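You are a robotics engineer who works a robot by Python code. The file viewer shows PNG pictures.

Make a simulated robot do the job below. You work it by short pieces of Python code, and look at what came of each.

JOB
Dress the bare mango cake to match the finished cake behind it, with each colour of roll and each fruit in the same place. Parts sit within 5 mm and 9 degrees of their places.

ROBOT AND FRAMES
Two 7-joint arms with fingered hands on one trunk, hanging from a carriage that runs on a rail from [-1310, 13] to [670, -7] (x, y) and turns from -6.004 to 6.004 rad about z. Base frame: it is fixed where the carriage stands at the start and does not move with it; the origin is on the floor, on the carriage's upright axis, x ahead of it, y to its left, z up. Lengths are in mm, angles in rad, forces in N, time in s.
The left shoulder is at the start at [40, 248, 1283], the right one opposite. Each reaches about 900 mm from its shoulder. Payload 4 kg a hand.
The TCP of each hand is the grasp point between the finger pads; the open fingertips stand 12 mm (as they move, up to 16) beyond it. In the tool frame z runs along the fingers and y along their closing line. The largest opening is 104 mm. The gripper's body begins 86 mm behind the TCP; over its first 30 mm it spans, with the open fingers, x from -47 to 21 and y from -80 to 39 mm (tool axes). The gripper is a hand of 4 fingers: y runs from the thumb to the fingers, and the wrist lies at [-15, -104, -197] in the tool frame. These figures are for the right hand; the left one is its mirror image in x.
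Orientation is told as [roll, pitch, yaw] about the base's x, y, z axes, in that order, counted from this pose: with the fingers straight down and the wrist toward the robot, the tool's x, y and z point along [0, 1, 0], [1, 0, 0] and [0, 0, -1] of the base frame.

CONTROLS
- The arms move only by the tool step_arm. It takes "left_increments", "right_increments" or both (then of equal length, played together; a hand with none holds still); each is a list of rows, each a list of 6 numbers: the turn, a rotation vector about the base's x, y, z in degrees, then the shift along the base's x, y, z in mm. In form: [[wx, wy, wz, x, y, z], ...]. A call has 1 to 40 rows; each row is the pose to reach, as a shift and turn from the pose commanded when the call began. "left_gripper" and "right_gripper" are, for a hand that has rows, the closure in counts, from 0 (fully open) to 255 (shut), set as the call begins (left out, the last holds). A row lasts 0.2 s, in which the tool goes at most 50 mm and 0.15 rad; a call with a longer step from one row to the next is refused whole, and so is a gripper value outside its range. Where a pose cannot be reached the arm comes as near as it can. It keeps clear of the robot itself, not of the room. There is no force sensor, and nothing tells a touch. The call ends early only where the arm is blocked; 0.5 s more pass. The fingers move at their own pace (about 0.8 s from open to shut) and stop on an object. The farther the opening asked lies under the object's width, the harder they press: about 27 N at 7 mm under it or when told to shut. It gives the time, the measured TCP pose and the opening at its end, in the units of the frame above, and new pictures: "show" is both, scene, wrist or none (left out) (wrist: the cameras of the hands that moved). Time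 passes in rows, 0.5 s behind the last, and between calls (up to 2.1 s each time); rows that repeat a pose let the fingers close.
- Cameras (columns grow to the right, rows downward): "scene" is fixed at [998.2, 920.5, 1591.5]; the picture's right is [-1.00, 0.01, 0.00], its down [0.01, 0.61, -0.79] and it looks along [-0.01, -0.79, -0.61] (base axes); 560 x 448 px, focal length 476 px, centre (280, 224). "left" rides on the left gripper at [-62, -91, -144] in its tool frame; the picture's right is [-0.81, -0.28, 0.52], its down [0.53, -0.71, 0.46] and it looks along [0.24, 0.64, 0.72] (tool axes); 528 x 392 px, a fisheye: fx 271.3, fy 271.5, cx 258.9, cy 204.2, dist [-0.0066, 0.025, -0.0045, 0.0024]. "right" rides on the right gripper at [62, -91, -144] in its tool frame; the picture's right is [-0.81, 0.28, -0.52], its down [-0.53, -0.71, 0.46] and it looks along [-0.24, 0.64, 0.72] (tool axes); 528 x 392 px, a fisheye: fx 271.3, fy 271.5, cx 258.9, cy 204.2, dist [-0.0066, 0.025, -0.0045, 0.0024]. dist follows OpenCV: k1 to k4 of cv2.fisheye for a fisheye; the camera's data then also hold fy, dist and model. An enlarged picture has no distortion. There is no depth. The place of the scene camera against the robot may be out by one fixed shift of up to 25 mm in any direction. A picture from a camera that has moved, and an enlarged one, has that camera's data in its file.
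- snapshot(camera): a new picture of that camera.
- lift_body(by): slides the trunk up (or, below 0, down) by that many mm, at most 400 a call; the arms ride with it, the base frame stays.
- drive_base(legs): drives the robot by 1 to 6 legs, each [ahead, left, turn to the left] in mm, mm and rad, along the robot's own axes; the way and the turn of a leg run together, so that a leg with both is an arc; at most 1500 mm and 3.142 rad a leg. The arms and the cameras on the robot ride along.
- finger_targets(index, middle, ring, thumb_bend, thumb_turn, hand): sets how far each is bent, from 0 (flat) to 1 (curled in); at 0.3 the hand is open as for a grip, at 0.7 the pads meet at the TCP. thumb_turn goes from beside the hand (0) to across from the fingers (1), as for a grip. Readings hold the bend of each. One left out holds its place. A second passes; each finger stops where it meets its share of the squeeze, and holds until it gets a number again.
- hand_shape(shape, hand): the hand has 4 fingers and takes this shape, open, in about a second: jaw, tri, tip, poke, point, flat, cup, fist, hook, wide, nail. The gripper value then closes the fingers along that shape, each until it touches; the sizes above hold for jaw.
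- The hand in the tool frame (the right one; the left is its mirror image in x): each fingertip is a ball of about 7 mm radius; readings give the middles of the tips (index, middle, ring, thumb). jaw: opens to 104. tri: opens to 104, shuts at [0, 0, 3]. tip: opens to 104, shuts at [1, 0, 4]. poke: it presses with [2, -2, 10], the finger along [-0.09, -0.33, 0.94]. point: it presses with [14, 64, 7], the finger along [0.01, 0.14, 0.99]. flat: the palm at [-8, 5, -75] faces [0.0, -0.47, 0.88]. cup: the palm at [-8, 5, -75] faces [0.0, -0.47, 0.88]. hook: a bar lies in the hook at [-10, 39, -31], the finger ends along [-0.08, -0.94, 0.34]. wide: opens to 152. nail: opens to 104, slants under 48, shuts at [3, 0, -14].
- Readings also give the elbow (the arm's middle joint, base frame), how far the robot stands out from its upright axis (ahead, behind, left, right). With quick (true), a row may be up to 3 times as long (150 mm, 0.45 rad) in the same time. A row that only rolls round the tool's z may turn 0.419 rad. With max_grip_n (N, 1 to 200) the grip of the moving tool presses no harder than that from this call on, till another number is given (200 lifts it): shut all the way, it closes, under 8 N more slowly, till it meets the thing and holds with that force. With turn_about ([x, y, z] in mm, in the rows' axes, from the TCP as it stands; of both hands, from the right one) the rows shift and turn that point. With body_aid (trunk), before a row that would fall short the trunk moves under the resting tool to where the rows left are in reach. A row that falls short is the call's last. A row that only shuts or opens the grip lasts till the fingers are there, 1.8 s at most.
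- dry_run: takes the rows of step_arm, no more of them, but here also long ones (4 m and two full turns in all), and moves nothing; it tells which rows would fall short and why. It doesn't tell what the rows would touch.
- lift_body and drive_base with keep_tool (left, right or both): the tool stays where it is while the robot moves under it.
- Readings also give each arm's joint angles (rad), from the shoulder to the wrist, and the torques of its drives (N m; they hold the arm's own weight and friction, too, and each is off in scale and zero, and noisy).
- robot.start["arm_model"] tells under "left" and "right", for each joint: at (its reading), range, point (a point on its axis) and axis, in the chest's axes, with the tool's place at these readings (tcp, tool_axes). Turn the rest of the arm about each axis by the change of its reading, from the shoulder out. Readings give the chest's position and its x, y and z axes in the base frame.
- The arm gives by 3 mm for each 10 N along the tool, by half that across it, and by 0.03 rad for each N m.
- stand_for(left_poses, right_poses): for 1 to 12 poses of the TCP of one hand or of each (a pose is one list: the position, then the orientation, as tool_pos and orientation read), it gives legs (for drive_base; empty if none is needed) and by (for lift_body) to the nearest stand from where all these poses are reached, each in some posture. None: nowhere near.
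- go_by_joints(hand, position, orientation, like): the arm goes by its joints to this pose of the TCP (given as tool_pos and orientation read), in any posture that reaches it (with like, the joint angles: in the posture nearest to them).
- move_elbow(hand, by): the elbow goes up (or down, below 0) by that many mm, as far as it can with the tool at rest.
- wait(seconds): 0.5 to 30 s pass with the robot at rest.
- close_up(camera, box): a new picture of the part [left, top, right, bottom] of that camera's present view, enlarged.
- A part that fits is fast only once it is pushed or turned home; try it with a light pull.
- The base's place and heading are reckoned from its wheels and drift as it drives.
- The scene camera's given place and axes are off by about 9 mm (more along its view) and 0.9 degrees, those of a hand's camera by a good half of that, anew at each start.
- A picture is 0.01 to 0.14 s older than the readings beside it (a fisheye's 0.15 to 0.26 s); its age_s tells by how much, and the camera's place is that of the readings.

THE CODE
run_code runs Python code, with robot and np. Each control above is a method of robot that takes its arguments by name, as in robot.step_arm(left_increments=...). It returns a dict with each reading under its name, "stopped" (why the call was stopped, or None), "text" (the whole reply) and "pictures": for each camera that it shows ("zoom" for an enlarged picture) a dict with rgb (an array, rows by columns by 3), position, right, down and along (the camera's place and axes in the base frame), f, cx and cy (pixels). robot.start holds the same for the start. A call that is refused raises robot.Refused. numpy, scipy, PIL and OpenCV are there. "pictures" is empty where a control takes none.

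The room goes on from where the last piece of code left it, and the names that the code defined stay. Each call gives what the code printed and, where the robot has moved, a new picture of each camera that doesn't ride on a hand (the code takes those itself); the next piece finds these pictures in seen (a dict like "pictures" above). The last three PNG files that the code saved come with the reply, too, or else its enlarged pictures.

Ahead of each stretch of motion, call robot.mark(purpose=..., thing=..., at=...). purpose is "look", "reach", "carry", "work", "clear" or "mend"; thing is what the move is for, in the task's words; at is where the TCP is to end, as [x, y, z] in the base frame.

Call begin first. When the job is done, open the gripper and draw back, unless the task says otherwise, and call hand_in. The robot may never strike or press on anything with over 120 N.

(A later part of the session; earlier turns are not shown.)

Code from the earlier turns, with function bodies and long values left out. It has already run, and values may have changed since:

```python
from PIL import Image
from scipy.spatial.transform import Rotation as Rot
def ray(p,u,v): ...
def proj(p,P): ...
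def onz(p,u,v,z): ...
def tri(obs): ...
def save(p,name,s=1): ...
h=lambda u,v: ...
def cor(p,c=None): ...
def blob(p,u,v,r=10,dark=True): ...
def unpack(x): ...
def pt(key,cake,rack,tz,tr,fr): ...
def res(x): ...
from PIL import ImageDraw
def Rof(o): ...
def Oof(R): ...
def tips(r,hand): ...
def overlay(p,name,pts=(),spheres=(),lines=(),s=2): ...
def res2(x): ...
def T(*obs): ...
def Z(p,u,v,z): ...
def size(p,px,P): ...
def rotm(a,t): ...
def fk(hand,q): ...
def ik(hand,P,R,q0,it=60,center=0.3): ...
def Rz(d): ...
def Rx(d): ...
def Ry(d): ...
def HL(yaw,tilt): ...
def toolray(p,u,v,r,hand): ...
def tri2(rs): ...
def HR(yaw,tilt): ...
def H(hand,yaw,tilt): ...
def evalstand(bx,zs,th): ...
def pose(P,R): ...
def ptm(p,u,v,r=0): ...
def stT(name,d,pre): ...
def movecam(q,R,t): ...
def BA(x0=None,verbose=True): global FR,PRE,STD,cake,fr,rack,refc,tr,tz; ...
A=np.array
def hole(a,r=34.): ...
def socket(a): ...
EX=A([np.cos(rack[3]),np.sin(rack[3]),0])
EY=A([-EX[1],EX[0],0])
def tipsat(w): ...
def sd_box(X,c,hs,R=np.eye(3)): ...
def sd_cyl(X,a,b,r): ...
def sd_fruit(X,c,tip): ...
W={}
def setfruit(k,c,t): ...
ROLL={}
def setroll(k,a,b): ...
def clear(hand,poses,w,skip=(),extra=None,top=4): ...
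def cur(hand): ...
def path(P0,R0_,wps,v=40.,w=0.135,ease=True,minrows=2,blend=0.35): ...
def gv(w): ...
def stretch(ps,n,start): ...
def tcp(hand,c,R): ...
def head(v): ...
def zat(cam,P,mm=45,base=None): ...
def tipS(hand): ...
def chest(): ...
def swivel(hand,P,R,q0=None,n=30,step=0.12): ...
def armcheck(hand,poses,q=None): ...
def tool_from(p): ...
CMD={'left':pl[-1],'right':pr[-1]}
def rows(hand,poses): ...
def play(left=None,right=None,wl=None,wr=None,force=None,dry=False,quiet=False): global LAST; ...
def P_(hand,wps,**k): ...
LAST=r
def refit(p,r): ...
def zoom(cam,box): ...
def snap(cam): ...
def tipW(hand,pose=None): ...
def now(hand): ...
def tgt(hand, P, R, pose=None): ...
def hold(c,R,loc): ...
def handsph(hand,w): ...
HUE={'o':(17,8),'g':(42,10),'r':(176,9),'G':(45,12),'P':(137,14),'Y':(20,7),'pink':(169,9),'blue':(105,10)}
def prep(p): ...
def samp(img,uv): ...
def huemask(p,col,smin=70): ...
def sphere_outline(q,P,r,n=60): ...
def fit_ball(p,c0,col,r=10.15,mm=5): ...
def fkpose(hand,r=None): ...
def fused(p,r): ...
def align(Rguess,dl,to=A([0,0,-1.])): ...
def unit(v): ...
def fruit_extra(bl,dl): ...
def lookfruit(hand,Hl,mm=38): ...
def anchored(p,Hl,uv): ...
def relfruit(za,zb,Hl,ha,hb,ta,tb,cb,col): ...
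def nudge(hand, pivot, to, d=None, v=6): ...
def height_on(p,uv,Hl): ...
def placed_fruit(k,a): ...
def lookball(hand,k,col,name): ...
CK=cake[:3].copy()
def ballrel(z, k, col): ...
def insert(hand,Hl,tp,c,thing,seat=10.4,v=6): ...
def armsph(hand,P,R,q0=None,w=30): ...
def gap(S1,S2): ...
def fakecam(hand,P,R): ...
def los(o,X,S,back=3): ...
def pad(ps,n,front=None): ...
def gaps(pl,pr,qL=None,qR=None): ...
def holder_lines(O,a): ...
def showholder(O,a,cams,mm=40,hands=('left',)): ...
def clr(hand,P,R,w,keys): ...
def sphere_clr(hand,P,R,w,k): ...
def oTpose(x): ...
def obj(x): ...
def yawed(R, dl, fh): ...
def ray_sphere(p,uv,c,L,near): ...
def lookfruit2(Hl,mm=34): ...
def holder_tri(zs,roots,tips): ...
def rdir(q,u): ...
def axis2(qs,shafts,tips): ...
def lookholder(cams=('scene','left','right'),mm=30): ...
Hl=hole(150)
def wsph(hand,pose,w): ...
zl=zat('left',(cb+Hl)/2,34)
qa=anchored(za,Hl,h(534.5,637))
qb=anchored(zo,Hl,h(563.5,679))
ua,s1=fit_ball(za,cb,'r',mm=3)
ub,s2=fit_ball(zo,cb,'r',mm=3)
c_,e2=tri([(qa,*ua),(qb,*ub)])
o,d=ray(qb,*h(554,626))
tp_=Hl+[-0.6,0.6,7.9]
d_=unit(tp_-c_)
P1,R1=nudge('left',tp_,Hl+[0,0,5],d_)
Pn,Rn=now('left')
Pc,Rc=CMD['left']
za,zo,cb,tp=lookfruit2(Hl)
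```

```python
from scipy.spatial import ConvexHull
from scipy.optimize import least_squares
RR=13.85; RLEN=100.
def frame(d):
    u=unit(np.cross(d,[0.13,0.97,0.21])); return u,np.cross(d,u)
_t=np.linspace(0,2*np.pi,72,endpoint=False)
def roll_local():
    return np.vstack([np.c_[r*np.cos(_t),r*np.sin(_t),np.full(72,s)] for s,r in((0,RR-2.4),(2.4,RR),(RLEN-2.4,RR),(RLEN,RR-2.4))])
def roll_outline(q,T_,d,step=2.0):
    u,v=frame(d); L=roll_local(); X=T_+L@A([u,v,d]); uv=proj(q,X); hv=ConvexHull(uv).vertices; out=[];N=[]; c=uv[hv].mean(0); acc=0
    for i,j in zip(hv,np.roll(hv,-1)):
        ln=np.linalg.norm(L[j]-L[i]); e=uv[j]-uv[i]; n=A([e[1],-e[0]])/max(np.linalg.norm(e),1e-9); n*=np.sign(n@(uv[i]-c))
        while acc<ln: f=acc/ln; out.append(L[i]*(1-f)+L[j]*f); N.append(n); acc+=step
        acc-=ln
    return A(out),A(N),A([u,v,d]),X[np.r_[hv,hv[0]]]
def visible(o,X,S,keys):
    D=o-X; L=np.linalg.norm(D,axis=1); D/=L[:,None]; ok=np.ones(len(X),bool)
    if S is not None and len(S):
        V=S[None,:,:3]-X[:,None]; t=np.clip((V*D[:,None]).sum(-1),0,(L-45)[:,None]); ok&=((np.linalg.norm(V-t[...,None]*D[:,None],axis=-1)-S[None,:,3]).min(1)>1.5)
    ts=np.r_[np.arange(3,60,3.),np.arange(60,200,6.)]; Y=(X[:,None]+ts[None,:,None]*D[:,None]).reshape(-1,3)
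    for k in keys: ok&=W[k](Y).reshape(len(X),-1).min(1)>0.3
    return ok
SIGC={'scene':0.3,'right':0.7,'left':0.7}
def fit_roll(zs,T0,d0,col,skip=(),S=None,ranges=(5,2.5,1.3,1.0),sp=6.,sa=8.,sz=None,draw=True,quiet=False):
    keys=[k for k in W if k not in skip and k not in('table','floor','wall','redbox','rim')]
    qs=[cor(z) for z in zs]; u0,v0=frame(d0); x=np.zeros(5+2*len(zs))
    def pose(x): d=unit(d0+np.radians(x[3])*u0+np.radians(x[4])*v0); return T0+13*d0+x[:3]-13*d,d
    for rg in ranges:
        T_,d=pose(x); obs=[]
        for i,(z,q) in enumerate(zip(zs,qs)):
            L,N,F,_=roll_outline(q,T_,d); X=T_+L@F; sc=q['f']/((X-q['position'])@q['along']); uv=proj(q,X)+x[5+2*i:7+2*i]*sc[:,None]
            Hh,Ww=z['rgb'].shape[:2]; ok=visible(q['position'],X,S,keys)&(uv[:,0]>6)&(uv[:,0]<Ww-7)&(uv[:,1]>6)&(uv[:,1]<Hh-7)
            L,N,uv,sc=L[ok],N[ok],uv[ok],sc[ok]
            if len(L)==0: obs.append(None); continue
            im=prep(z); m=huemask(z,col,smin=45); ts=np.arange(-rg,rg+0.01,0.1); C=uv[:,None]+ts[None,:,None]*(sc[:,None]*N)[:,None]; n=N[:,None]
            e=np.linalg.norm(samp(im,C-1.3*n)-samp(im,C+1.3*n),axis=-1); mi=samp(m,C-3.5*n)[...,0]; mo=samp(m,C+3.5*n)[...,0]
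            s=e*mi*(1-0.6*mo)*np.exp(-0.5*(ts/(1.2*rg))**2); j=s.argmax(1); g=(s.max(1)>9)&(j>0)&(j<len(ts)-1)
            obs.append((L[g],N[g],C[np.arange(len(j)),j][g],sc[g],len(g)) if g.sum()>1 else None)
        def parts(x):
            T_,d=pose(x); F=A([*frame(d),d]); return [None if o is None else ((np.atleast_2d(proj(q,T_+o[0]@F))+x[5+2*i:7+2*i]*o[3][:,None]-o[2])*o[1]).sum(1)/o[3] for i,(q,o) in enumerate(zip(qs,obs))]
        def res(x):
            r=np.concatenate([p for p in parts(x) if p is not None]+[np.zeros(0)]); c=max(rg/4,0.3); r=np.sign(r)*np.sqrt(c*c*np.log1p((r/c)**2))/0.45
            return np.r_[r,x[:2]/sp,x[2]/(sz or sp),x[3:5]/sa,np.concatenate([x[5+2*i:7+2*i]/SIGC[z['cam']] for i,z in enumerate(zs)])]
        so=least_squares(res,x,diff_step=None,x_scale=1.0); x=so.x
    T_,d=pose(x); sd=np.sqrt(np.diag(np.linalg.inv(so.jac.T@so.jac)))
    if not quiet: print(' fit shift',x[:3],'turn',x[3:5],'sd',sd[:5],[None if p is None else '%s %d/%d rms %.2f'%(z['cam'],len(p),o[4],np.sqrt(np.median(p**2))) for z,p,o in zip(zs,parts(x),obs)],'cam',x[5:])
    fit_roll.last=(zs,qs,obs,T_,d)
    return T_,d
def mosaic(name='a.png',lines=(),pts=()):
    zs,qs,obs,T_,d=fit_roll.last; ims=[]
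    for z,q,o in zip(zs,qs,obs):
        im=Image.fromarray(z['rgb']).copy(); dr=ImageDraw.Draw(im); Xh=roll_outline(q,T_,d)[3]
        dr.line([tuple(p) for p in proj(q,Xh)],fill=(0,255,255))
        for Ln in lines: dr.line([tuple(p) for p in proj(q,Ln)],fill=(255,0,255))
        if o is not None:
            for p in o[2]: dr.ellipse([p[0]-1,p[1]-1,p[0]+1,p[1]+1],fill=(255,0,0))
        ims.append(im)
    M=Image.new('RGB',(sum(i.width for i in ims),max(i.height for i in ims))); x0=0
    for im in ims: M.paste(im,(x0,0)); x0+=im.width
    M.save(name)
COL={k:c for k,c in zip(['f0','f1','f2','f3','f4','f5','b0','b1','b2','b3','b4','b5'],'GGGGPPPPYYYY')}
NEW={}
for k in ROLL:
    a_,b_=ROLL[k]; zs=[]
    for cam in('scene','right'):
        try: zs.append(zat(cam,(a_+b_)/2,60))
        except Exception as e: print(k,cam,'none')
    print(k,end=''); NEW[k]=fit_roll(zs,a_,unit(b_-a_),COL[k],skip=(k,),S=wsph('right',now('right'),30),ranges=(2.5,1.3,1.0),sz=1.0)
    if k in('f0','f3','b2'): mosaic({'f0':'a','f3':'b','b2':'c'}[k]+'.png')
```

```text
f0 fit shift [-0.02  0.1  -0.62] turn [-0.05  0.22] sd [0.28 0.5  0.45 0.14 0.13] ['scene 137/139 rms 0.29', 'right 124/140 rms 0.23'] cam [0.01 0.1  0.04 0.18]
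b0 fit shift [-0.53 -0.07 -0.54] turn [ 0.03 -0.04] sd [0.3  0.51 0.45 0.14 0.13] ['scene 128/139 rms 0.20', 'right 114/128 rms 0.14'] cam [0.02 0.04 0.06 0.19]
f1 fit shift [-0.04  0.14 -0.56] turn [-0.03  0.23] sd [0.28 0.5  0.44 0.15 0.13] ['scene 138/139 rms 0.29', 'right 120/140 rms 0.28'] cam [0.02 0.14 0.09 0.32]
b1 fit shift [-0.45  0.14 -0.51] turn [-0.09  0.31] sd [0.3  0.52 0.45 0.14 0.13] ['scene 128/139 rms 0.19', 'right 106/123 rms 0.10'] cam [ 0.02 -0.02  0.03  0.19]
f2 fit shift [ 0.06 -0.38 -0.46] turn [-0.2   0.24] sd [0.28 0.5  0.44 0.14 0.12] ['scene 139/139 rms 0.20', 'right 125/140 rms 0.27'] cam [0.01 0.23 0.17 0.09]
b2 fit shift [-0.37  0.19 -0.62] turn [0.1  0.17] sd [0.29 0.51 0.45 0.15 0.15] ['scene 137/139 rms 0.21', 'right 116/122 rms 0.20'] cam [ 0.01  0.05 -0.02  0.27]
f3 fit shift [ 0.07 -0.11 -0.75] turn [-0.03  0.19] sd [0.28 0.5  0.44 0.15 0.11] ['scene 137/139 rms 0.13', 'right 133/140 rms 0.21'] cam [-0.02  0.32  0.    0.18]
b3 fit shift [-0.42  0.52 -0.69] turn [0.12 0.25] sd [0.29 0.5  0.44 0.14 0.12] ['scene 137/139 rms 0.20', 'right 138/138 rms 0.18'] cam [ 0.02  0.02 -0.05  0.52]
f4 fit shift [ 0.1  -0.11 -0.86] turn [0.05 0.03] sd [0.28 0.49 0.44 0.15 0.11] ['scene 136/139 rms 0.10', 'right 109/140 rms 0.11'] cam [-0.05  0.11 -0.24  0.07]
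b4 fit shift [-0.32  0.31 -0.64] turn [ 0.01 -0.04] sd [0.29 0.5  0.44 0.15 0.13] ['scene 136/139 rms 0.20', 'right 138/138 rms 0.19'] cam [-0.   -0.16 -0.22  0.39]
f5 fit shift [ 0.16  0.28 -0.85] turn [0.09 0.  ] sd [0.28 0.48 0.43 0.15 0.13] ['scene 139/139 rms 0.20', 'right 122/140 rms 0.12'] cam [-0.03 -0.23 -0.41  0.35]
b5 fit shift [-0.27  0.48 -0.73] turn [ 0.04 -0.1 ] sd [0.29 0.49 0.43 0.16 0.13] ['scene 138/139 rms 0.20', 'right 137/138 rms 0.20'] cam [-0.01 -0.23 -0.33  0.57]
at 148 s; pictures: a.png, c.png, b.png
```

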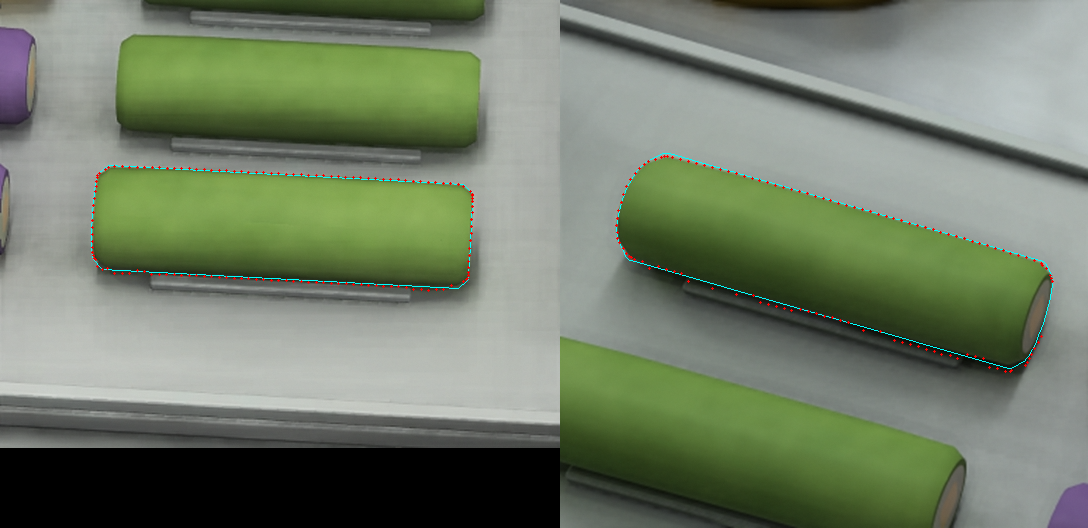

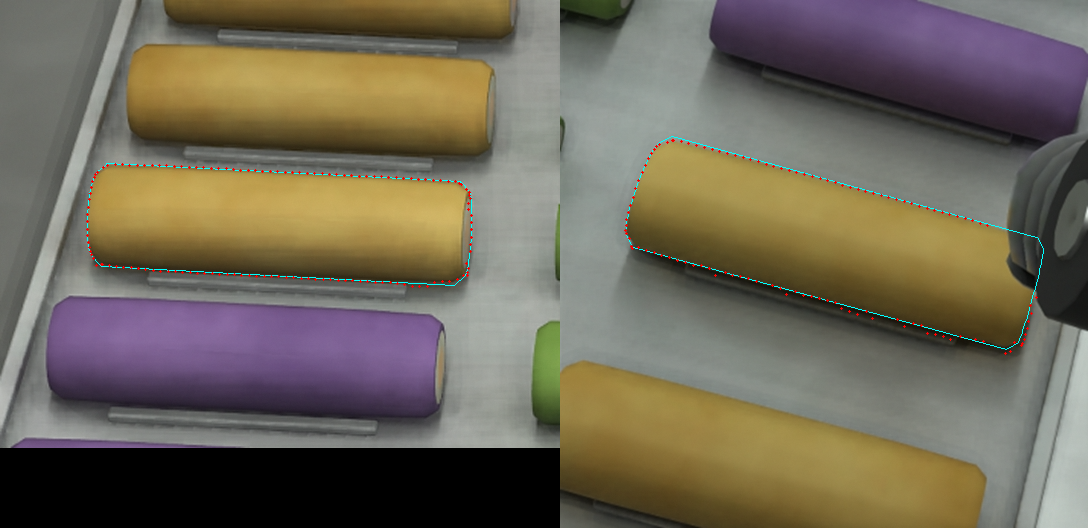

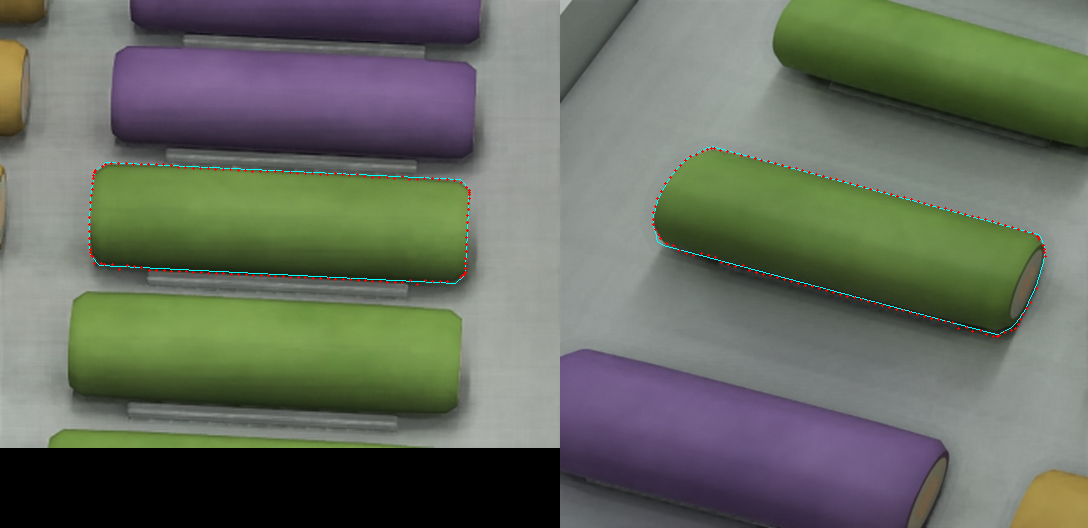

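```python
RR=14.0
for k,(T_,d) in NEW.items():
    d=unit(d*[1,1,0]); T_=A([T_[0],T_[1],880.9]); setroll(k,T_,T_+100*d)
GP=12.  # pinch distance from the roll's top end
def seat_sdf(a): s=socket(a); return lambda X,s=s:sd_cyl(X,s-[0,0,31],s+[0,0,69],14.5)
angs=list(range(15,360,30))
W0=dict(W)
for a in angs: W['s%d'%a]=seat_sdf(a)
far=[k for k in W if k[0] in 'fb' and k!='floor']+['wall','redbox','candle','rim','floor','rack']
for style,t in(('ring-down',-45),('index-down',50)):
    print(style)
    yaws=range(-105,106,15) if t<0 else range(-105,46,15)
    print('     ',' '.join('%5d'%y for y in yaws))
    for a in angs:
        row=[]
        for y in yaws:
            pp=tcp('left',socket(a)+[0,0,100-GP-20],HL(y,t)); row.append(clear('left',[pp],38,skip=far+['s%d'%a],top=1)[0][0])
        print('%4d '%a,' '.join('%5.1f'%x for x in row))
    q0=A([0.4,0.3,-0.6,1.6,0.3,-0.9,0]); mg=[]
    for a in (15,195):
      for y in yaws:
        pp=tcp('left',socket(a)+[0,0,80],HL(y,t)); s=armcheck('left',path(A([950,250,1020.]),HL(-10,0),[pp]),q0); mg.append(s.split('margin ')[1][:4])
      print('mrg%3d'%a,' '.join('%5s'%x for x in mg)); mg=[]
W.clear(); W.update(W0)
for k in ROLL:
    a_,b_=ROLL[k]; g=a_+GP*unit(b_-a_); sk=(k,) if k[0]=='f' else (k,'f'+k[1])
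    for y,t in((-94,45),(86,-40)):
        pp=tcp('left',g,HL(y,t)); s=armcheck('left',path(A([950,250,1020.]),HL(-10,0),[(pp[0]+[0,0,60],pp[1]),pp]),q0)
        print(k,y,[x[:2] for x in clear('left',[pp],41,skip=sk+('floor',),top=2)],s[9:85])
```

```text
ring-down
       -105   -90   -75   -60   -45   -30   -15     0    15    30    45    60    75    90   105
  15   -8.1  -8.1  -8.9  -8.9  -8.9  -6.4  -2.1   2.4  -0.6  -3.3  -5.8  -6.7  -9.1  -8.9  -8.9
  45   -1.0  -5.2  -8.1  -8.1  -8.9  -8.9  -8.9  -6.4  -2.1   2.4  -0.6  -3.3  -5.8  -6.7  -9.1
  75   -9.1  -4.7  -1.0  -5.2  -8.1  -8.1  -8.9  -8.9  -8.9  -6.4  -2.1   2.4  -0.6  -3.3  -5.8
 105   -1.1  -6.7  -9.1  -4.7  -1.0  -5.2  -8.1  -8.1  -8.9  -8.9  -8.9  -6.4  -2.1   2.4  -0.6
 135   -8.1  -4.6  -1.1  -6.7  -9.1  -4.7  -1.0  -5.2  -8.1  -8.1  -8.9  -8.9  -8.9  -6.4  -2.1
 165   -8.9  -8.1  -8.1  -4.6  -1.1  -6.7  -9.1  -4.7  -1.0  -5.2  -8.1  -8.1  -8.9  -8.9  -8.9
 195   -9.1  -8.9  -8.9  -8.1  -8.1  -4.6  -1.1  -6.7  -9.1  -4.7  -1.0  -5.2  -8.1  -8.1  -8.9
 225   -5.8  -6.7  -9.1  -8.9  -8.9  -8.1  -8.1  -4.6  -1.1  -6.7  -9.1  -4.7  -1.0  -5.2  -8.1
 255   -0.6  -3.3  -5.8  -6.7  -9.1  -8.9  -8.9  -8.1  -8.1  -4.6  -1.1  -6.7  -9.1  -4.7  -1.0
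 285   -2.1   2.4  -0.6  -3.3  -5.8  -6.7  -9.1  -8.9  -8.9  -8.1  -8.1  -4.6  -1.1  -6.7  -9.1
 315   -8.9  -6.4  -2.1   2.4  -0.6  -3.3  -5.8  -6.7  -9.1  -8.9  -8.9  -8.1  -8.1  -4.6  -1.1
 345   -8.9  -8.9  -8.9  -6.4  -2.1   2.4  -0.6  -3.3  -5.8  -6.7  -9.1  -8.9  -8.9  -8.1  -8.1
mrg 15  0.00  0.00  0.03  0.16  0.30  0.46  0.45  0.44  0.43  0.42  0.42  0.41  0.26  0.20  0.17
mrg195  0.00  0.00  0.09  0.23  0.39  0.42  0.42  0.40  0.36  0.29  0.21  0.17  0.17  0.17  0.18
index-down
       -105   -90   -75   -60   -45   -30   -15     0    15    30    45
  15   -8.7  -8.7  -8.7  -8.4  -8.4  -4.5   1.8   3.8   4.9   2.4  -1.7
  45    2.6  -4.0  -8.7  -8.7  -8.7  -8.4  -8.4  -4.5   1.8   8.1   5.3
  75    4.7   7.5   2.6  -4.0  -8.7  -8.7  -8.7  -8.4  -8.4  -4.5   1.8
 105   -3.6   1.3   5.0   3.6   2.6  -4.0  -8.7  -8.7  -8.7  -8.4  -8.4
 135   -8.7  -7.3  -3.6   1.3   4.7   7.5   2.6  -4.0  -8.7  -8.7  -8.7
 165   -8.7  -8.7  -8.7  -7.3  -3.6   1.3   5.0   3.6   2.6  -4.0  -8.7
 195   -8.4  -8.4  -8.7  -8.7  -8.7  -7.3  -3.6   1.3   4.7   7.5   2.6
 225   -1.7  -6.2  -8.4  -8.4  -8.7  -8.7  -8.7  -7.3  -3.6   1.3   5.0
 255    5.4   2.4  -1.7  -6.2  -8.4  -8.4  -8.7  -8.7  -8.7  -7.3  -3.6
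 285    1.8   8.1   5.3   2.4  -1.7  -6.2  -8.4  -8.4  -8.7  -8.7  -8.7
 315   -8.4  -4.5   1.8   4.2   5.4   2.4  -1.7  -6.2  -8.4  -8.4  -8.7
 345   -8.7  -8.4  -8.4  -4.5   1.8   8.1   5.3   2.4  -1.7  -6.2  -8.4
mrg 15  0.41  0.41  0.41  0.41  0.41  0.42  0.42  0.42  0.30  0.13  0.00
mrg195  0.31  0.27  0.22  0.17  0.15  0.18  0.23  0.29  0.14  0.00  0.00
f0 -94 [(3.1, 'f1'), (13.0, 'table')]  [('cake', 56), ('rack', 102)] margin 0.41 err 0.0 elbow [ 578.  459. 1149.]
f0 86 [(-1.5, 'rack'), (3.9, 'f1')]  [('rack', 84), ('table', 109)] margin 0.15 err 0.0 elbow [ 479.  153. 1070.
b0 -94 [(2.9, 'b1'), (8.6, 'f1')]  [('cake', 48), ('rack', 107)] margin 0.43 err 0.0 elbow [ 659.  390. 1139.]
b0 86 [(3.7, 'b1'), (12.9, 'table')]  [('rack', 83), ('table', 109)] margin 0.06 err 0.0 elbow [ 612.  158. 1090.
f1 -94 [(3.6, 'f2'), (3.7, 'f0')]  [('cake', 88), ('rack', 90)] margin 0.41 err 0.0 elbow [ 590.  429. 1129.] 
f1 86 [(-1.6, 'rack'), (4.4, 'f0')]  [('rack', 84), ('table', 109)] margin 0.11 err 0.0 elbow [ 493.  138. 1074.
b1 -94 [(3.1, 'b2'), (3.5, 'b0')]  [('cake', 79), ('rack', 95)] margin 0.43 err 0.0 elbow [ 678.  371. 1142.] 
b1 86 [(3.9, 'b2'), (4.2, 'b0')]  [('rack', 83), ('table', 109)] margin 0.00 err 0.0 elbow [ 628.  137. 1104.
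f2 -94 [(2.9, 'f3'), (4.2, 'f1')]  [('rack', 90), ('table', 118)] margin 0.40 err 0.0 elbow [ 602.  394. 1112.
f2 86 [(-1.5, 'rack'), (3.7, 'f3')]  [('rack', 84), ('table', 109)] margin 0.05 err 0.0 elbow [ 512.  119. 1082.
b2 -94 [(2.8, 'b3'), (3.7, 'b1')]  [('rack', 95), ('cake', 108)] margin 0.43 err 0.0 elbow [ 695.  342. 1143.]
b2 86 [(3.6, 'b3'), (4.4, 'b1')]  [('rack', 77), ('table', 103)] margin 0.00 err 19.1 elbow [ 665.  136. 1125
f3 -94 [(3.1, 'f4'), (3.5, 'f2')]  [('rack', 90), ('table', 118)] margin 0.40 err 0.0 elbow [ 616.  355. 1099.
f3 86 [(-1.5, 'rack'), (3.9, 'f4')]  [('rack', 84), ('table', 109)] margin 0.00 err 6.2 elbow [ 542.  104. 1092.
b3 -94 [(3.4, 'b2'), (3.4, 'b4')]  [('rack', 95), ('table', 118)] margin 0.43 err 0.0 elbow [ 708.  305. 1141.
b3 86 [(4.1, 'b4'), (4.2, 'b2')]  [('rack', 46), ('table', 66)] margin 0.00 err 132.8 elbow [ 700.  142. 1150
f4 -94 [(2.8, 'f5'), (3.7, 'f3')]  [('rack', 90), ('table', 118)] margin 0.40 err 0.0 elbow [ 630.  313. 1092.
f4 86 [(-1.5, 'rack'), (3.6, 'f5')]  [('rack', 63), ('table', 85)] margin 0.00 err 48.7 elbow [ 602.  115. 1103.
b4 -94 [(3.0, 'b5'), (3.9, 'b3')]  [('rack', 95), ('table', 118)] margin 0.36 err 0.0 elbow [ 717.  261. 1143.
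b4 86 [(3.8, 'b5'), (4.7, 'b3')]  [('table', 26), ('rack', 53)] margin 0.00 err 350.3 elbow [ 734.  150. 1181
f5 -94 [(-9.3, 'candle'), (3.3, 'f4')]  [('rack', 89), ('table', 118)] margin 0.40 err 0.0 elbow [ 643.  268. 1092.
f5 86 [(-1.4, 'rack'), (-0.2, 'candle')]  [('rack', 18), ('table', 28)] margin 0.00 err 189.3 elbow [ 632.  122. 1113
b5 -94 [(3.5, 'b4'), (13.0, 'table')]  [('rack', 95), ('table', 118)] margin 0.21 err 0.0 elbow [ 724.  211. 1151.
b5 86 [(4.3, 'b4'), (5.8, 'f4')]  [('rack', 18), ('table', 26)] margin 0.00 err 410.5 elbow [ 735.  150. 1181
at 148 s; pictures: none, as the robot has not moved
```

```python
def pickpose(k,style,t):
    a_,b_=ROLL[k]; d=unit(b_-a_); y=head(d)+(-90 if style=='I' else 90); return tcp('left',a_+GP*d,HL(y,t))
for k,st,ts in(('f0','I',(45,50,55)),('b0','I',(45,50,55)),('f3','I',(45,50,55,60)),('b3','I',(45,50,55,60)),('f4','I',(45,50,55)),('f5','I',(25,30,35,40)),('b5','I',(45,50,55)),('f0','R',(-30,-35,-38)),('b0','R',(-35,-40,-45))):
    for t in ts:
        pp=pickpose(k,st,t); s=armcheck('left',path(A([950,250,1020.]),HL(-10,0),[(pp[0]+[0,0,60],pp[1]),pp]),q0)
        print(k,st,t,[(x[0],x[1],x[3]) for x in clear('left',[pp],40,skip=(k,'floor','table'),top=4)],s[9:62])
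```

```text
f0 I 45 [(3.4, 'f1', 's10'), (17.0, 'rack', 's4'), (21.5, 'rim', 's21'), (43.7, 'cake', 's74')]  [('cake', 56), ('rack', 102)] margin 0.41 err 0.0 el
f0 I 50 [(3.2, 'f1', 's10'), (11.8, 'rack', 's4'), (20.8, 'rim', 's21'), (39.1, 'cake', 's74')]  [('cake', 52), ('rack', 96)] margin 0.40 err 0.0 elb
f0 I 55 [(3.0, 'f1', 's10'), (6.6, 'rack', 's4'), (20.1, 'rim', 's21'), (36.8, 'cake', 's74')]  [('cake', 49), ('rack', 90)] margin 0.39 err 0.0 elb
b0 I 45 [(3.2, 'b1', 's10'), (8.7, 'f1', 's6'), (17.2, 'f0', 's8'), (19.5, 'cake', 's74')]  [('cake', 48), ('rack', 107)] margin 0.43 err 0.0 el
b0 I 50 [(3.0, 'b1', 's10'), (6.0, 'cake', 's74'), (6.3, 'f1', 's6'), (15.5, 'f0', 's6')]  [('cake', 35), ('rack', 93)] margin 0.43 err 0.0 elb
b0 I 55 [(-8.5, 'cake', 's74'), (2.8, 'b1', 's10'), (4.1, 'f1', 's6'), (12.7, 'f0', 's35')]  [('cake', 22), ('rack', 78)] margin 0.43 err 0.0 elb
f3 I 45 [(3.5, 'f4', 's10'), (3.7, 'f2', 's21'), (17.1, 'rack', 's4'), (56.4, 'rim', 's74')]  [('rack', 89), ('table', 118)] margin 0.40 err 0.0 e
f3 I 50 [(3.3, 'f2', 's21'), (3.3, 'f4', 's10'), (11.8, 'rack', 's4'), (45.8, 'rim', 's74')]  [('rack', 82), ('table', 106)] margin 0.39 err 0.0 e
f3 I 55 [(2.9, 'f2', 's21'), (3.1, 'f4', 's10'), (6.7, 'rack', 's4'), (36.1, 'rim', 's74')]  [('rack', 76), ('table', 93)] margin 0.39 err 0.0 el
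f3 I 60 [(1.8, 'rack', 's4'), (2.6, 'f2', 's21'), (2.9, 'f4', 's10'), (28.0, 'rim', 's74')]  [('rack', 70), ('table', 79)] margin 0.38 err 0.0 el
b3 I 45 [(3.7, 'b2', 's21'), (3.7, 'b4', 's10'), (9.1, 'f4', 's6'), (12.8, 'f2', 's19')]  [('rack', 95), ('table', 118)] margin 0.43 err 0.0 e
b3 I 50 [(3.2, 'b2', 's21'), (3.5, 'b4', 's10'), (6.8, 'f4', 's6'), (10.2, 'f2', 's19')]  [('rack', 79), ('table', 106)] margin 0.42 err 0.0 e
b3 I 55 [(2.8, 'b2', 's21'), (3.3, 'b4', 's10'), (4.7, 'f4', 's6'), (7.7, 'f2', 's19')]  [('rack', 63), ('table', 93)] margin 0.42 err 0.0 el
b3 I 60 [(-2.6, 'rack', 's74'), (2.5, 'b2', 's21'), (2.8, 'f4', 's6'), (3.2, 'b4', 's10')]  [('rack', 47), ('table', 79)] margin 0.42 err 0.0 el
f4 I 45 [(3.1, 'f5', 's10'), (4.0, 'f3', 's21'), (17.1, 'rack', 's4'), (32.2, 'candle', 's2')]  [('rack', 89), ('table', 118)] margin 0.40 err 0.0 e
f4 I 50 [(2.9, 'f5', 's10'), (3.5, 'f3', 's21'), (11.9, 'rack', 's4'), (31.4, 'candle', 's2')]  [('rack', 83), ('table', 106)] margin 0.39 err 0.0 e
f4 I 55 [(2.7, 'f5', 's10'), (3.2, 'f3', 's21'), (6.8, 'rack', 's4'), (30.4, 'candle', 's24')]  [('rack', 76), ('table', 93)] margin 0.39 err 0.0 el
f5 I 25 [(5.3, 'f4', 's21'), (20.7, 'candle', 's50'), (20.8, 'rim', 's10'), (36.2, 'rack', 's5')]  [('rack', 119), ('table', 154)] margin 0.36 err 0.0 
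f5 I 30 [(5.0, 'f4', 's21'), (12.8, 'candle', 's50'), (20.4, 'rim', 's10'), (32.0, 'rack', 's5')]  [('rack', 112), ('table', 147)] margin 0.39 err 0.0 
f5 I 35 [(4.5, 'f4', 's21'), (5.0, 'candle', 's50'), (20.0, 'rim', 's10'), (27.6, 'rack', 's4')]  [('rack', 104), ('table', 139)] margin 0.41 err 0.0 
f5 I 40 [(-2.6, 'candle', 's50'), (4.1, 'f4', 's21'), (19.5, 'rim', 's10'), (22.4, 'rack', 's4')]  [('rack', 97), ('table', 129)] margin 0.40 err 0.0 e
b5 I 45 [(3.8, 'b4', 's21'), (13.2, 'f4', 's19'), (17.2, 'f5', 's8'), (19.2, 'rim', 's10')]  [('rack', 95), ('table', 118)] margin 0.21 err 0.0 e
b5 I 50 [(3.4, 'b4', 's21'), (10.7, 'f4', 's19'), (15.4, 'f5', 's6'), (18.8, 'rim', 's10')]  [('rack', 79), ('table', 106)] margin 0.22 err 0.0 e
b5 I 55 [(3.0, 'b4', 's21'), (7.8, 'rack', 's74'), (8.3, 'f4', 's19'), (12.7, 'f5', 's35')]  [('rack', 63), ('table', 93)] margin 0.23 err 0.0 el
f0 R -30 [(5.1, 'f1', 's21'), (6.6, 'rack', 's41'), (22.1, 'rim', 's12'), (51.0, 'cake', 's42')]  [('rack', 99), ('table', 132)] margin 0.16 err 0.0 e
f0 R -35 [(3.1, 'rack', 's41'), (4.7, 'f1', 's21'), (22.1, 'rim', 's12'), (49.5, 'cake', 's42')]  [('rack', 91), ('table', 121)] margin 0.16 err 0.0 e
f0 R -38 [(0.6, 'rack', 's40'), (4.4, 'f1', 's21'), (22.0, 'rim', 's10'), (48.7, 'cake', 's42')]  [('rack', 87), ('table', 114)] margin 0.16 err 0.0 e
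b0 R -35 [(-7.1, 'f0', 's45'), (4.5, 'b1', 's21'), (18.7, 'f1', 's20'), (22.3, 'rim', 's12')]  [('rack', 99), ('table', 121)] margin 0.07 err 0.0 e
b0 R -40 [(-10.7, 'f0', 's45'), (4.0, 'b1', 's21'), (16.5, 'f1', 's20'), (22.1, 'rim', 's10')]  [('rack', 83), ('table', 109)] margin 0.06 err 0.0 e
b0 R -45 [(-14.0, 'f0', 's45'), (3.5, 'b1', 's21'), (14.4, 'f1', 's20'), (20.8, 'rim', 's42')]  [('rack', 67), ('table', 97)] margin 0.05 err 0.0 el
at 148 s; pictures: none, as the robot has not moved
```

```python
SOCK=dict(zip(angs,'PPYGYPGGPYGY'))
fixed=[k for k in W if k[0]=='p' or k in('cake','ref','table')]
SCq=cor(snap('scene')); RCq=cor(snap('right'))
ARM={}
def armS(hand,q):
    C,Ax=chest(); _,_,_,pts=ik(hand,*[x for x in armS.pose],q,it=1,center=0); return pts
TAB={}
yws=np.arange(-75,91,7.5)
for t in(-38,-58,60):
  for a in angs:
    for y in yws:
        if t>0 and y>15: continue
        if t<0 and y<-60: continue
        pp=tcp('left',socket(a)+[0,0,100-GP-20],HL(y,t)); S=wsph('left',pp,38)
        f=lambda sd:float((sd(S[:,:3])-S[:,3]).min())
        base=min(f(W[k]) for k in fixed); nb={da:f(seat_sdf(a+da)) for da in(-60,-30,30,60)}
        Sh=wsph('left',(pp[0]+[0,0,26],pp[1]),28); vis=[]
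        for q in(SCq,RCq):
            T_=socket(a)+[0,0,106]; L,N,F,_=roll_outline(q,T_,A([0,0,-1.]),step=5); ok=visible(q['position'],T_+L@F,Sh,fixed[1:] if fixed[0]=='table' else fixed); vis.append(int(100*ok.mean()))
        TAB[t,a,y]=(base,nb,vis)
def best(t,a,filled):
    out=[]
    for y in yws:
        if (t,a,y) not in TAB: continue
        base,nb,vis=TAB[t,a,y]; c=min([base]+[v for da,v in nb.items() if (a+da)%360 in filled])
        Rp=HL(-94,t+90) if t<0 else HL(86,t-90); rot=np.degrees(Rot.from_matrix(HL(y,t)@Rp.T).magnitude())
        v=sorted(vis+([70] if t>0 else []))[-2]
        cost=rot/60+max(0,5.5-c)**2*0.35+max(0,45-v)*0.08+max(0,-45-y)*0.05+(1.0 if t>0 else 0)
        out.append((cost,y,round(c,1),vis,int(rot)))
    return min(out)
from functools import lru_cache
@lru_cache(None)
def bst(t,a,nbs): return best(t,a,set(nbs))
@lru_cache(None)
def dp(mask,nR,f5):
    if mask==4095: return (0,()) if f5 else (1e6,())
    filled=[a for i,a in enumerate(angs) if mask>>i&1]; res=[]
    for i,a in enumerate(angs):
        if mask>>i&1: continue
        nbs=tuple(b for b in filled if (b-a)%360 in(30,60,300,330))
        opts=[(-38,nR,f5)]
        if SOCK[a]=='G' and nR<2: opts.append((60,nR+1,f5))
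        if SOCK[a]=='P' and not f5: opts.append((-58,nR,True))
        for t,n2,f2 in opts:
            b=bst(t,a,nbs); r=dp(mask|1<<i,n2,f2); res.append((b[0]+r[0],((a,SOCK[a],t)+b[1:],)+r[1]))
    return min(res,key=lambda x:x[0])
c,seq=dp(0,0,False); print(c)
for s in seq: print(s)
```

```text
32.502271329059155
(315, 'G', -38, np.float64(60.0), 10.3, [50, 91], 161)
(285, 'Y', -38, np.float64(90.0), 8.5, [57, 87], 177)
(255, 'P', -38, np.float64(75.0), 5.2, [59, 89], 172)
(225, 'G', -38, np.float64(75.0), 5.2, [66, 91], 172)
(195, 'G', -38, np.float64(45.0), 12.8, [49, 78], 151)
(165, 'P', -38, np.float64(37.5), 5.5, [52, 68], 146)
(345, 'Y', -38, np.float64(-52.5), 11.6, [42, 86], 97)
(15, 'P', -58, np.float64(37.5), 5.5, [52, 89], 146)
(135, 'Y', -38, np.float64(-7.5), 11.6, [28, 63], 118)
(45, 'P', -38, np.float64(45.0), 5.3, [48, 77], 151)
(75, 'Y', -38, np.float64(45.0), 5.4, [50, 68], 151)
(105, 'G', -38, np.float64(90.0), 5.0, [83, 54], 177)
at 148 s; pictures: none, as the robot has not moved
```

```python
def armcheck(hand,poses,q=None):
    C,Ax=chest(); q=A(LAST[hand+'_joint angles']) if q is None else q; mn={}; mg=9; er=0
    ks=['table','cake','ref','rack','wall']+[k for k in W if k[0]=='s' or k=='candle']
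    for i,(P,R) in enumerate(poses):
        q,e,m,pts=ik(hand,Ax@(P-C),Ax@R,q,it=14,center=0.03); mg=min(mg,m); er=max(er,e); pw=pts@Ax+C
        X=A([pw[3]*(1-s)+pw[5]*s for s in np.linspace(0,1,8)]); rr=A([68,55,48,45,45,45,45,55])
        for k in ks: mn[k]=min(mn.get(k,1e9),int((W[k](X)-rr).min()))
    armcheck.q=q; armcheck.res=(min(mn.values()),mg,er)
    return 'arm clear %s margin %.2f err %.1f elbow %s q %s'%(sorted(mn.items(),key=lambda t:t[1])[:2],mg,er,pw[3].round(),q)
W0=dict(W)
for a in angs: W['s%d'%a]=seat_sdf(a)
for k,t in(('f0',52),('b0',45),('f1',52),('b1',48),('f2',52),('b2',50)):
    pp=pickpose(k,'I',t); s=armcheck('left',path(A([950,200,1080.]),HL(-60,20),[(pp[0]+[0,0,60],pp[1]),pp]),q0)
    print(k,[(x[0],x[1],x[3]) for x in clear('left',[pp],40,skip=(k,'floor','table'),top=3)],s[9:62])
W.clear(); W.update(W0)
def slow_end(pl,n=2,v=12): return pl[:-n]+path(*pl[-n-1],[pl[-1]],v=v)
Pc,Rc=CMD['left']; bk=-unit(Rc[:,2]*[1,1,0]); pk=pickpose('f0','I',52)
pl=[(Pc+[0,0,1],Rc)]+path(Pc+[0,0,1],Rc,[(Pc+22*bk+[0,0,5],Rc)],v=14,ease=False)
p2=path(*pl[-1],[(Pc+38*bk+[0,0,50],Rc),(A([880,250,1040.]),HL(-5,-25)),(pk[0]+[-10,10,90],HL(-80,38)),(pk[0]+[0,0,32],pk[1])],w=0.14)
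print(len(pl),len(p2),clear('left',pl,31,skip=('prT',)),clear('left',p2,40),armcheck('left',pl+p2)); print(play(left=pl+p2,dry=True)['text'][:100])
```

```text
f0 [(3.2, 'f1', 's10'), (9.7, 'rack', 's4'), (16.1, 's225', 's67')]  [('s225', 9), ('s195', 16)] margin 0.35 err 0.0 elbo
b0 [(-9.0, 's285', 's74'), (3.2, 'b1', 's10'), (3.9, 's255', 's74')]  [('s285', 10), ('s315', 12)] margin 0.39 err 0.0 elb
f1 [(3.3, 'f0', 's21'), (3.7, 'f2', 's10'), (9.7, 'rack', 's4')]  [('s225', 44), ('s255', 50)] margin 0.35 err 0.0 elb
b1 [(3.3, 'b2', 's10'), (3.4, 'b0', 's21'), (7.8, 'f2', 's6')]  [('s285', 30), ('s255', 34)] margin 0.39 err 0.0 elb
f2 [(2.9, 'f3', 's10'), (3.8, 'f1', 's21'), (9.8, 'rack', 's4')]  [('rack', 80), ('s225', 92)] margin 0.35 err 0.0 elb
b2 [(2.9, 'b3', 's10'), (3.5, 'b1', 's21'), (6.7, 'f3', 's6')]  [('s255', 59), ('s225', 65)] margin 0.38 err 0.0 elb
3 32 [(-0.3, 'cake', 'row0', 's10'), (6.9, 'pgE', 'row0', 's0'), (8.7, 'pgF', 'row0', 's1'), (18.6, 'pH', 'row0', 's0')] [(19.3, 'f0', 'row31', 's1'), (21.2, 'prT', 'row0', 's0'), (22.1, 'f1', 'row31', 's12'), (26.1, 'cake', 'row0', 's0')] arm clear [('cake', 75), ('rack', 121)] margin 0.26 err 0.0 elbow [ 600.  487. 1189.] q [ 0.69  0.78 -1.51  1.83  0.45 -0.18 -0.75]
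left hand would fall short: row 29, 30, 31, 32, 33, 34, 35 (row 29: the arm would meet the robot's b
at 148 s; pictures: scene
```

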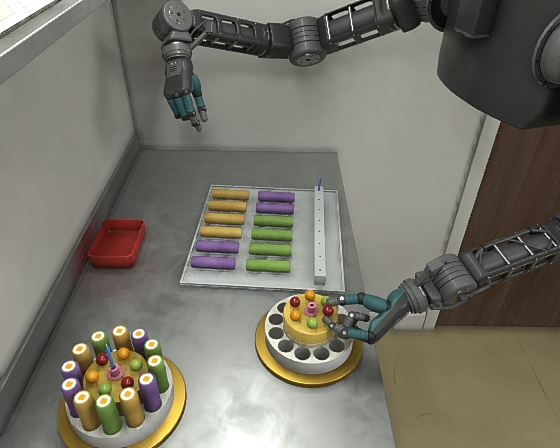

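```python
print(play(left=pl+p2,dry=True)['text'])
for k in('f0','f3','b0','b3'):
  for t in(50,47,44,40):
    pk=pickpose(k,'I',t)
    p2=path(*pl[-1],[(Pc+38*bk+[0,0,50],Rc),(A([880,250,1040.]),HL(-5,-25)),(pk[0]+[-10,10,90],HL(-80,t-14)),(pk[0]+[0,0,32],pk[1]),pk],w=0.14)
    print(k,t,len(p2),play(left=pl+p2,dry=True)['text'][:150].replace('\n',' '))
```

```text
left hand would fall short: row 29, 30, 31, 32, 33, 34, 35 (row 29: the arm would meet the robot's body; short by 8.0 mm and 3.665 rad; another posture of the arm reaches the last pose; with body_aid the robot looks for a place from which the rows are in reach)
left fingertips at the last pose, as now bent (base frame): [[955.0, 116.0, 913.0], [915.0, 138.0, 958.0], [919.0, 140.0, 976.0], [958.0, 147.0, 914.0]]
f0 50 33 left hand would fall short: row 30, 31, 32, 33, 34, 35, 36 (row 30: the arm would meet the robot's body; short by 7.0 mm and 3.63 rad; another posture
f0 47 32 left hand would fall short: row 29, 30, 31, 32, 33, 34, 35 (row 29: the arm would meet the robot's body; short by 7.0 mm and 3.648 rad; another postur
f0 44 32 left hand would fall short: row 29, 30, 31, 32, 33, 34, 35 (row 29: the arm would meet the robot's body; short by 8.0 mm and 3.648 rad; another postur
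f0 40 32 left hand would fall short: row 29, 30, 31, 32, 33, 34, 35 (row 29: the arm would meet the robot's body; short by 8.0 mm and 3.665 rad; another postur
f3 50 33 left hand would fall short: row 30 (row 30: the arm would meet the robot's body; short by 16.0 mm and 4.067 rad; another posture of the arm reaches th
f3 47 32 left hand would fall short: row 29 (row 29: the arm would meet the robot's body; short by 17.0 mm and 4.049 rad; another posture of the arm reaches th
f3 44 32 left hand would fall short: row 29 (row 29: the arm would meet the robot's body; short by 17.0 mm and 4.049 rad; another posture of the arm reaches th
f3 40 32 left hand would fall short: row 29 (row 29: the arm would meet the robot's body; short by 17.0 mm and 4.032 rad; another posture of the arm reaches th
b0 50 33 left hand would fall short: row 30, 31, 32, 33, 34, 35, 36 (row 30: the arm would meet the robot's body; short by 12.0 mm and 3.805 rad; another postu
b0 47 32 left hand would fall short: row 29, 30, 31, 32, 33, 34, 35 (row 29: the arm would meet the robot's body; short by 13.0 mm and 3.805 rad; another postu
b0 44 32 left hand would fall short: row 29, 30, 31, 32, 33, 34, 35 (row 29: the arm would meet the robot's body; short by 13.0 mm and 3.805 rad; another postu
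b0 40 32 left hand would fall short: row 29, 30, 31, 32, 33, 34, 35 (row 29: the arm would meet the robot's body; short by 12.0 mm and 3.805 rad; another postu
b3 50 33 left hand would fall short: row 30 (row 30: the arm would meet the robot's body; short by 19.0 mm and 4.224 rad; another posture of the arm reaches th
b3 47 32 left hand would fall short: row 29 (row 29: the arm would meet the robot's body; short by 20.0 mm and 4.189 rad; another posture of the arm reaches th
b3 44 32 left hand would fall short: row 29 (row 29: the arm would meet the robot's body; short by 20.0 mm and 4.189 rad; another posture of the arm reaches th
b3 40 32 left hand would fall short: row 29 (row 29: the arm would meet the robot's body; short by 21.0 mm and 4.171 rad; another posture of the arm reaches th
at 148 s; pictures: scene
```

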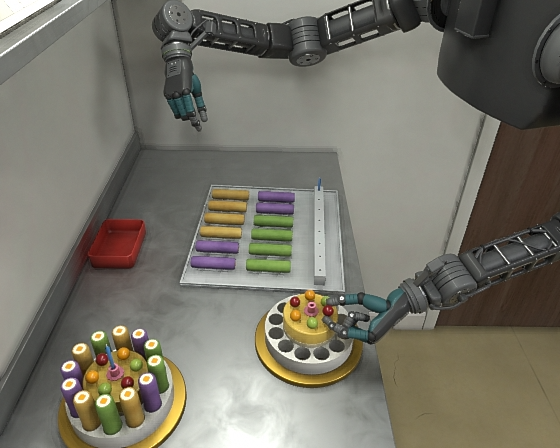

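```python
_rows=rows
def rows(hand,poses):
    R_=A(_rows(hand,poses),float); prev=np.zeros(3)
    for r_ in R_:
        n=np.linalg.norm(r_[:3])
        if n>90:
            alt=r_[:3]*(1-360/n)
            if np.linalg.norm(alt-prev)<np.linalg.norm(r_[:3]-prev): r_[:3]=alt
        prev=r_[:3].copy()
    return R_.tolist()
pk=pickpose('f0','I',52)
p2=path(*pl[-1],[(Pc+38*bk+[0,0,50],Rc),(A([880,250,1040.]),HL(-5,-25)),(pk[0]+[-10,10,90],HL(-80,38)),(pk[0]+[0,0,32],pk[1])],w=0.14)
print(A(rows('left',pl+p2))[24:].round(1)); print(play(left=pl+p2,dry=True)['text'][:300])
```

```text
[[ 118.9   -6.2  -95.8   27.8 -138.9   48.3]
 [ 126.7  -10.   -96.7   33.1 -147.9   42.7]
 [ 134.5  -14.   -97.2   38.4 -156.9   37.2]
 [ 142.3  -18.2  -97.4   43.8 -165.9   31.7]
 [ 150.2  -22.7  -97.2   49.1 -174.9   26.2]
 [ 158.   -27.5  -96.5   54.5 -184.    20.7]
 [ 165.8  -32.6  -95.2   59.7 -192.8   14.5]
 [ 173.1  -39.   -90.8   64.4 -199.3    0.4]
 [ 179.7  -46.5  -83.    68.4 -203.5  -21.6]
 [ 183.8  -52.   -76.8   71.2 -206.2  -37.7]
 [ 185.8  -54.7  -73.6   72.6 -207.6  -45.7]]
every row is in reach
left fingertips at the last pose, as now bent (base frame): [[955.0, 116.0, 913.0], [915.0, 138.0, 958.0], [919.0, 140.0, 976.0], [958.0, 147.0, 914.0]]
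at 148 s; pictures: scene
```

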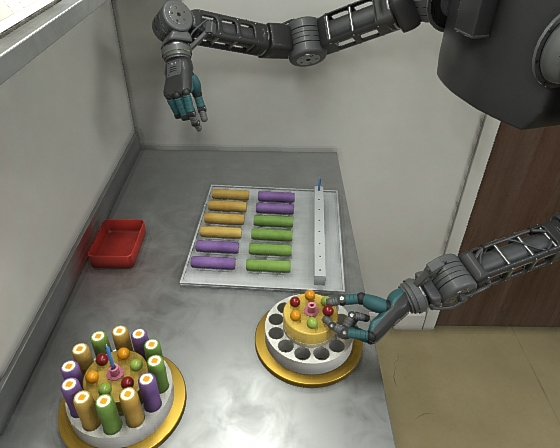

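```python
@lru_cache(None)
def dp(mask,nR,f5):
    if mask==4095: return (0,()) if f5 else (1e6,())
    filled=[a for i,a in enumerate(angs) if mask>>i&1]; res=[]; nP=sum(SOCK[a]=='P' for a in filled)-int(f5); nG=sum(SOCK[a]=='G' for a in filled)
    for i,a in enumerate(angs):
        if mask>>i&1: continue
        if nP==0 and a in(285,315): continue
        if nG==0 and a in(255,): continue
        nbs=tuple(b for b in filled if (b-a)%360 in(30,60,300,330))
        opts=[(-38,nR,f5)]
        if SOCK[a]=='G' and nR<1 and nG>0: opts.append((60,nR+1,f5))
        if SOCK[a]=='P' and not f5 and nP>0: opts.append((-58,nR,True))
        for t,n2,f2 in opts:
            b=bst(t,a,nbs); r=dp(mask|1<<i,n2,f2); res.append((b[0]+r[0],((a,SOCK[a],t)+b[1:],)+r[1]))
    return min(res,key=lambda x:x[0])
c,seq=dp(0,0,False); print(c)
for s in seq: print(s)
```

```text
33.45068108565809
(345, 'Y', -38, np.float64(-52.5), 12.7, [42, 86], 97)
(15, 'P', -38, np.float64(30.0), 7.4, [35, 89], 141)
(45, 'P', -38, np.float64(45.0), 5.3, [48, 77], 151)
(75, 'Y', -38, np.float64(45.0), 5.4, [50, 68], 151)
(285, 'Y', -38, np.float64(67.5), 10.2, [47, 91], 166)
(315, 'G', -38, np.float64(-60.0), 3.9, [59, 86], 94)
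(255, 'P', -38, np.float64(75.0), 5.2, [59, 89], 172)
(225, 'G', -38, np.float64(75.0), 5.2, [66, 91], 172)
(195, 'G', -38, np.float64(45.0), 12.8, [49, 78], 151)
(165, 'P', -58, np.float64(22.5), 6.8, [47, 70], 136)
(135, 'Y', -38, np.float64(-7.5), 11.6, [28, 63], 118)
(105, 'G', -38, np.float64(90.0), 5.0, [83, 54], 177)
at 148 s; pictures: none, as the robot has not moved
```

```python
print(bst(-58,255,(285,315)),bst(-58,165,(195,225)),bst(-38,15,(315,345)),bst(60,255,(285,315)))
W0=dict(W)
for a in (315,285,255,225,195): W['s%d'%a]=seat_sdf(a)
for k,t in(('b0',32),('b0',36),('b0',40),('b1',48)):
    pp=pickpose(k,'I',t); s=armcheck('left',path(A([950,200,1080.]),HL(-60,20),[(pp[0]+[0,0,60],pp[1]),pp]),q0)
    print(k,t,[(x[0],x[1],x[3]) for x in clear('left',[pp],40,skip=(k,'floor','table'),top=3)],s[9:62])
W.clear(); W.update(W0)
```

```text
(np.float64(2.8795902557140987), np.float64(75.0), 5.3, [63, 91], 172) (np.float64(2.271848802880439), np.float64(22.5), 6.8, [47, 70], 136) (np.float64(3.1537273623400317), np.float64(30.0), 7.4, [35, 89], 141) (np.float64(3.8913873447836553), np.float64(-52.5), 5.8, [64, 80], 150)
b0 32 [(-2.7, 's285', 's74'), (3.8, 'b1', 's10'), (12.5, 's315', 's74')]  [('s315', 41), ('s285', 47)] margin 0.40 err 0.0 elb
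b0 36 [(-7.4, 's285', 's74'), (3.6, 'b1', 's10'), (13.2, 'f1', 's6')]  [('s315', 32), ('s285', 36)] margin 0.40 err 0.0 elb
b0 40 [(-8.8, 's285', 's74'), (3.4, 'b1', 's10'), (9.0, 's255', 's74')]  [('s315', 23), ('s285', 24)] margin 0.39 err 0.0 elb
b1 48 [(3.3, 'b2', 's10'), (3.4, 'b0', 's21'), (7.8, 'f2', 's6')]  [('s285', 30), ('s255', 34)] margin 0.39 err 0.0 elb
at 148 s; pictures: none, as the robot has not moved
```

```python
for y in(-60,-52.5,-45,-37.5,-30,-15,0): print(y,round(TAB[-38,315,y][0],1),TAB[-38,315,y][2])
Pc,Rc=CMD['left']
robot.mark(purpose='clear',thing='red fruit',at=[float(x) for x in Pc+22*bk+[0,0,5]])
play(left=[(Pc+[0,0,0.7],Rc)]+pl,wl=29)
z1=zat('scene',CK+[0,0,8],55); z2=zat('right',CK+[0,0,8],55)
for z,n in((z1,'a.png'),(z2,'b.png')): overlay(z,n,spheres=[(hole(a)+[0,0,10.5],10) for a in range(30,360,60)])
```

```text
-60 3.9 [59, 86]
-52.5 4.1 [35, 87]
-45 4.9 [3, 86]
-37.5 6.2 [5, 87]
-30 8.0 [15, 89]
-15 12.5 [22, 91]
0 13.7 [24, 87]
left t 150.3 err [-0.67  1.18  2.11] [-0.21 -0.07  0.14] w 27.8 tips [ 0.4 21.6  3.6] [ -0.2 -22.1   3.4] q [-0.68  0.03  0.06  2.06  0.28 -0.16  1.82] elbow [ 321.  207. 1110.]
at 150 s; pictures: scene, a.png, b.png
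```

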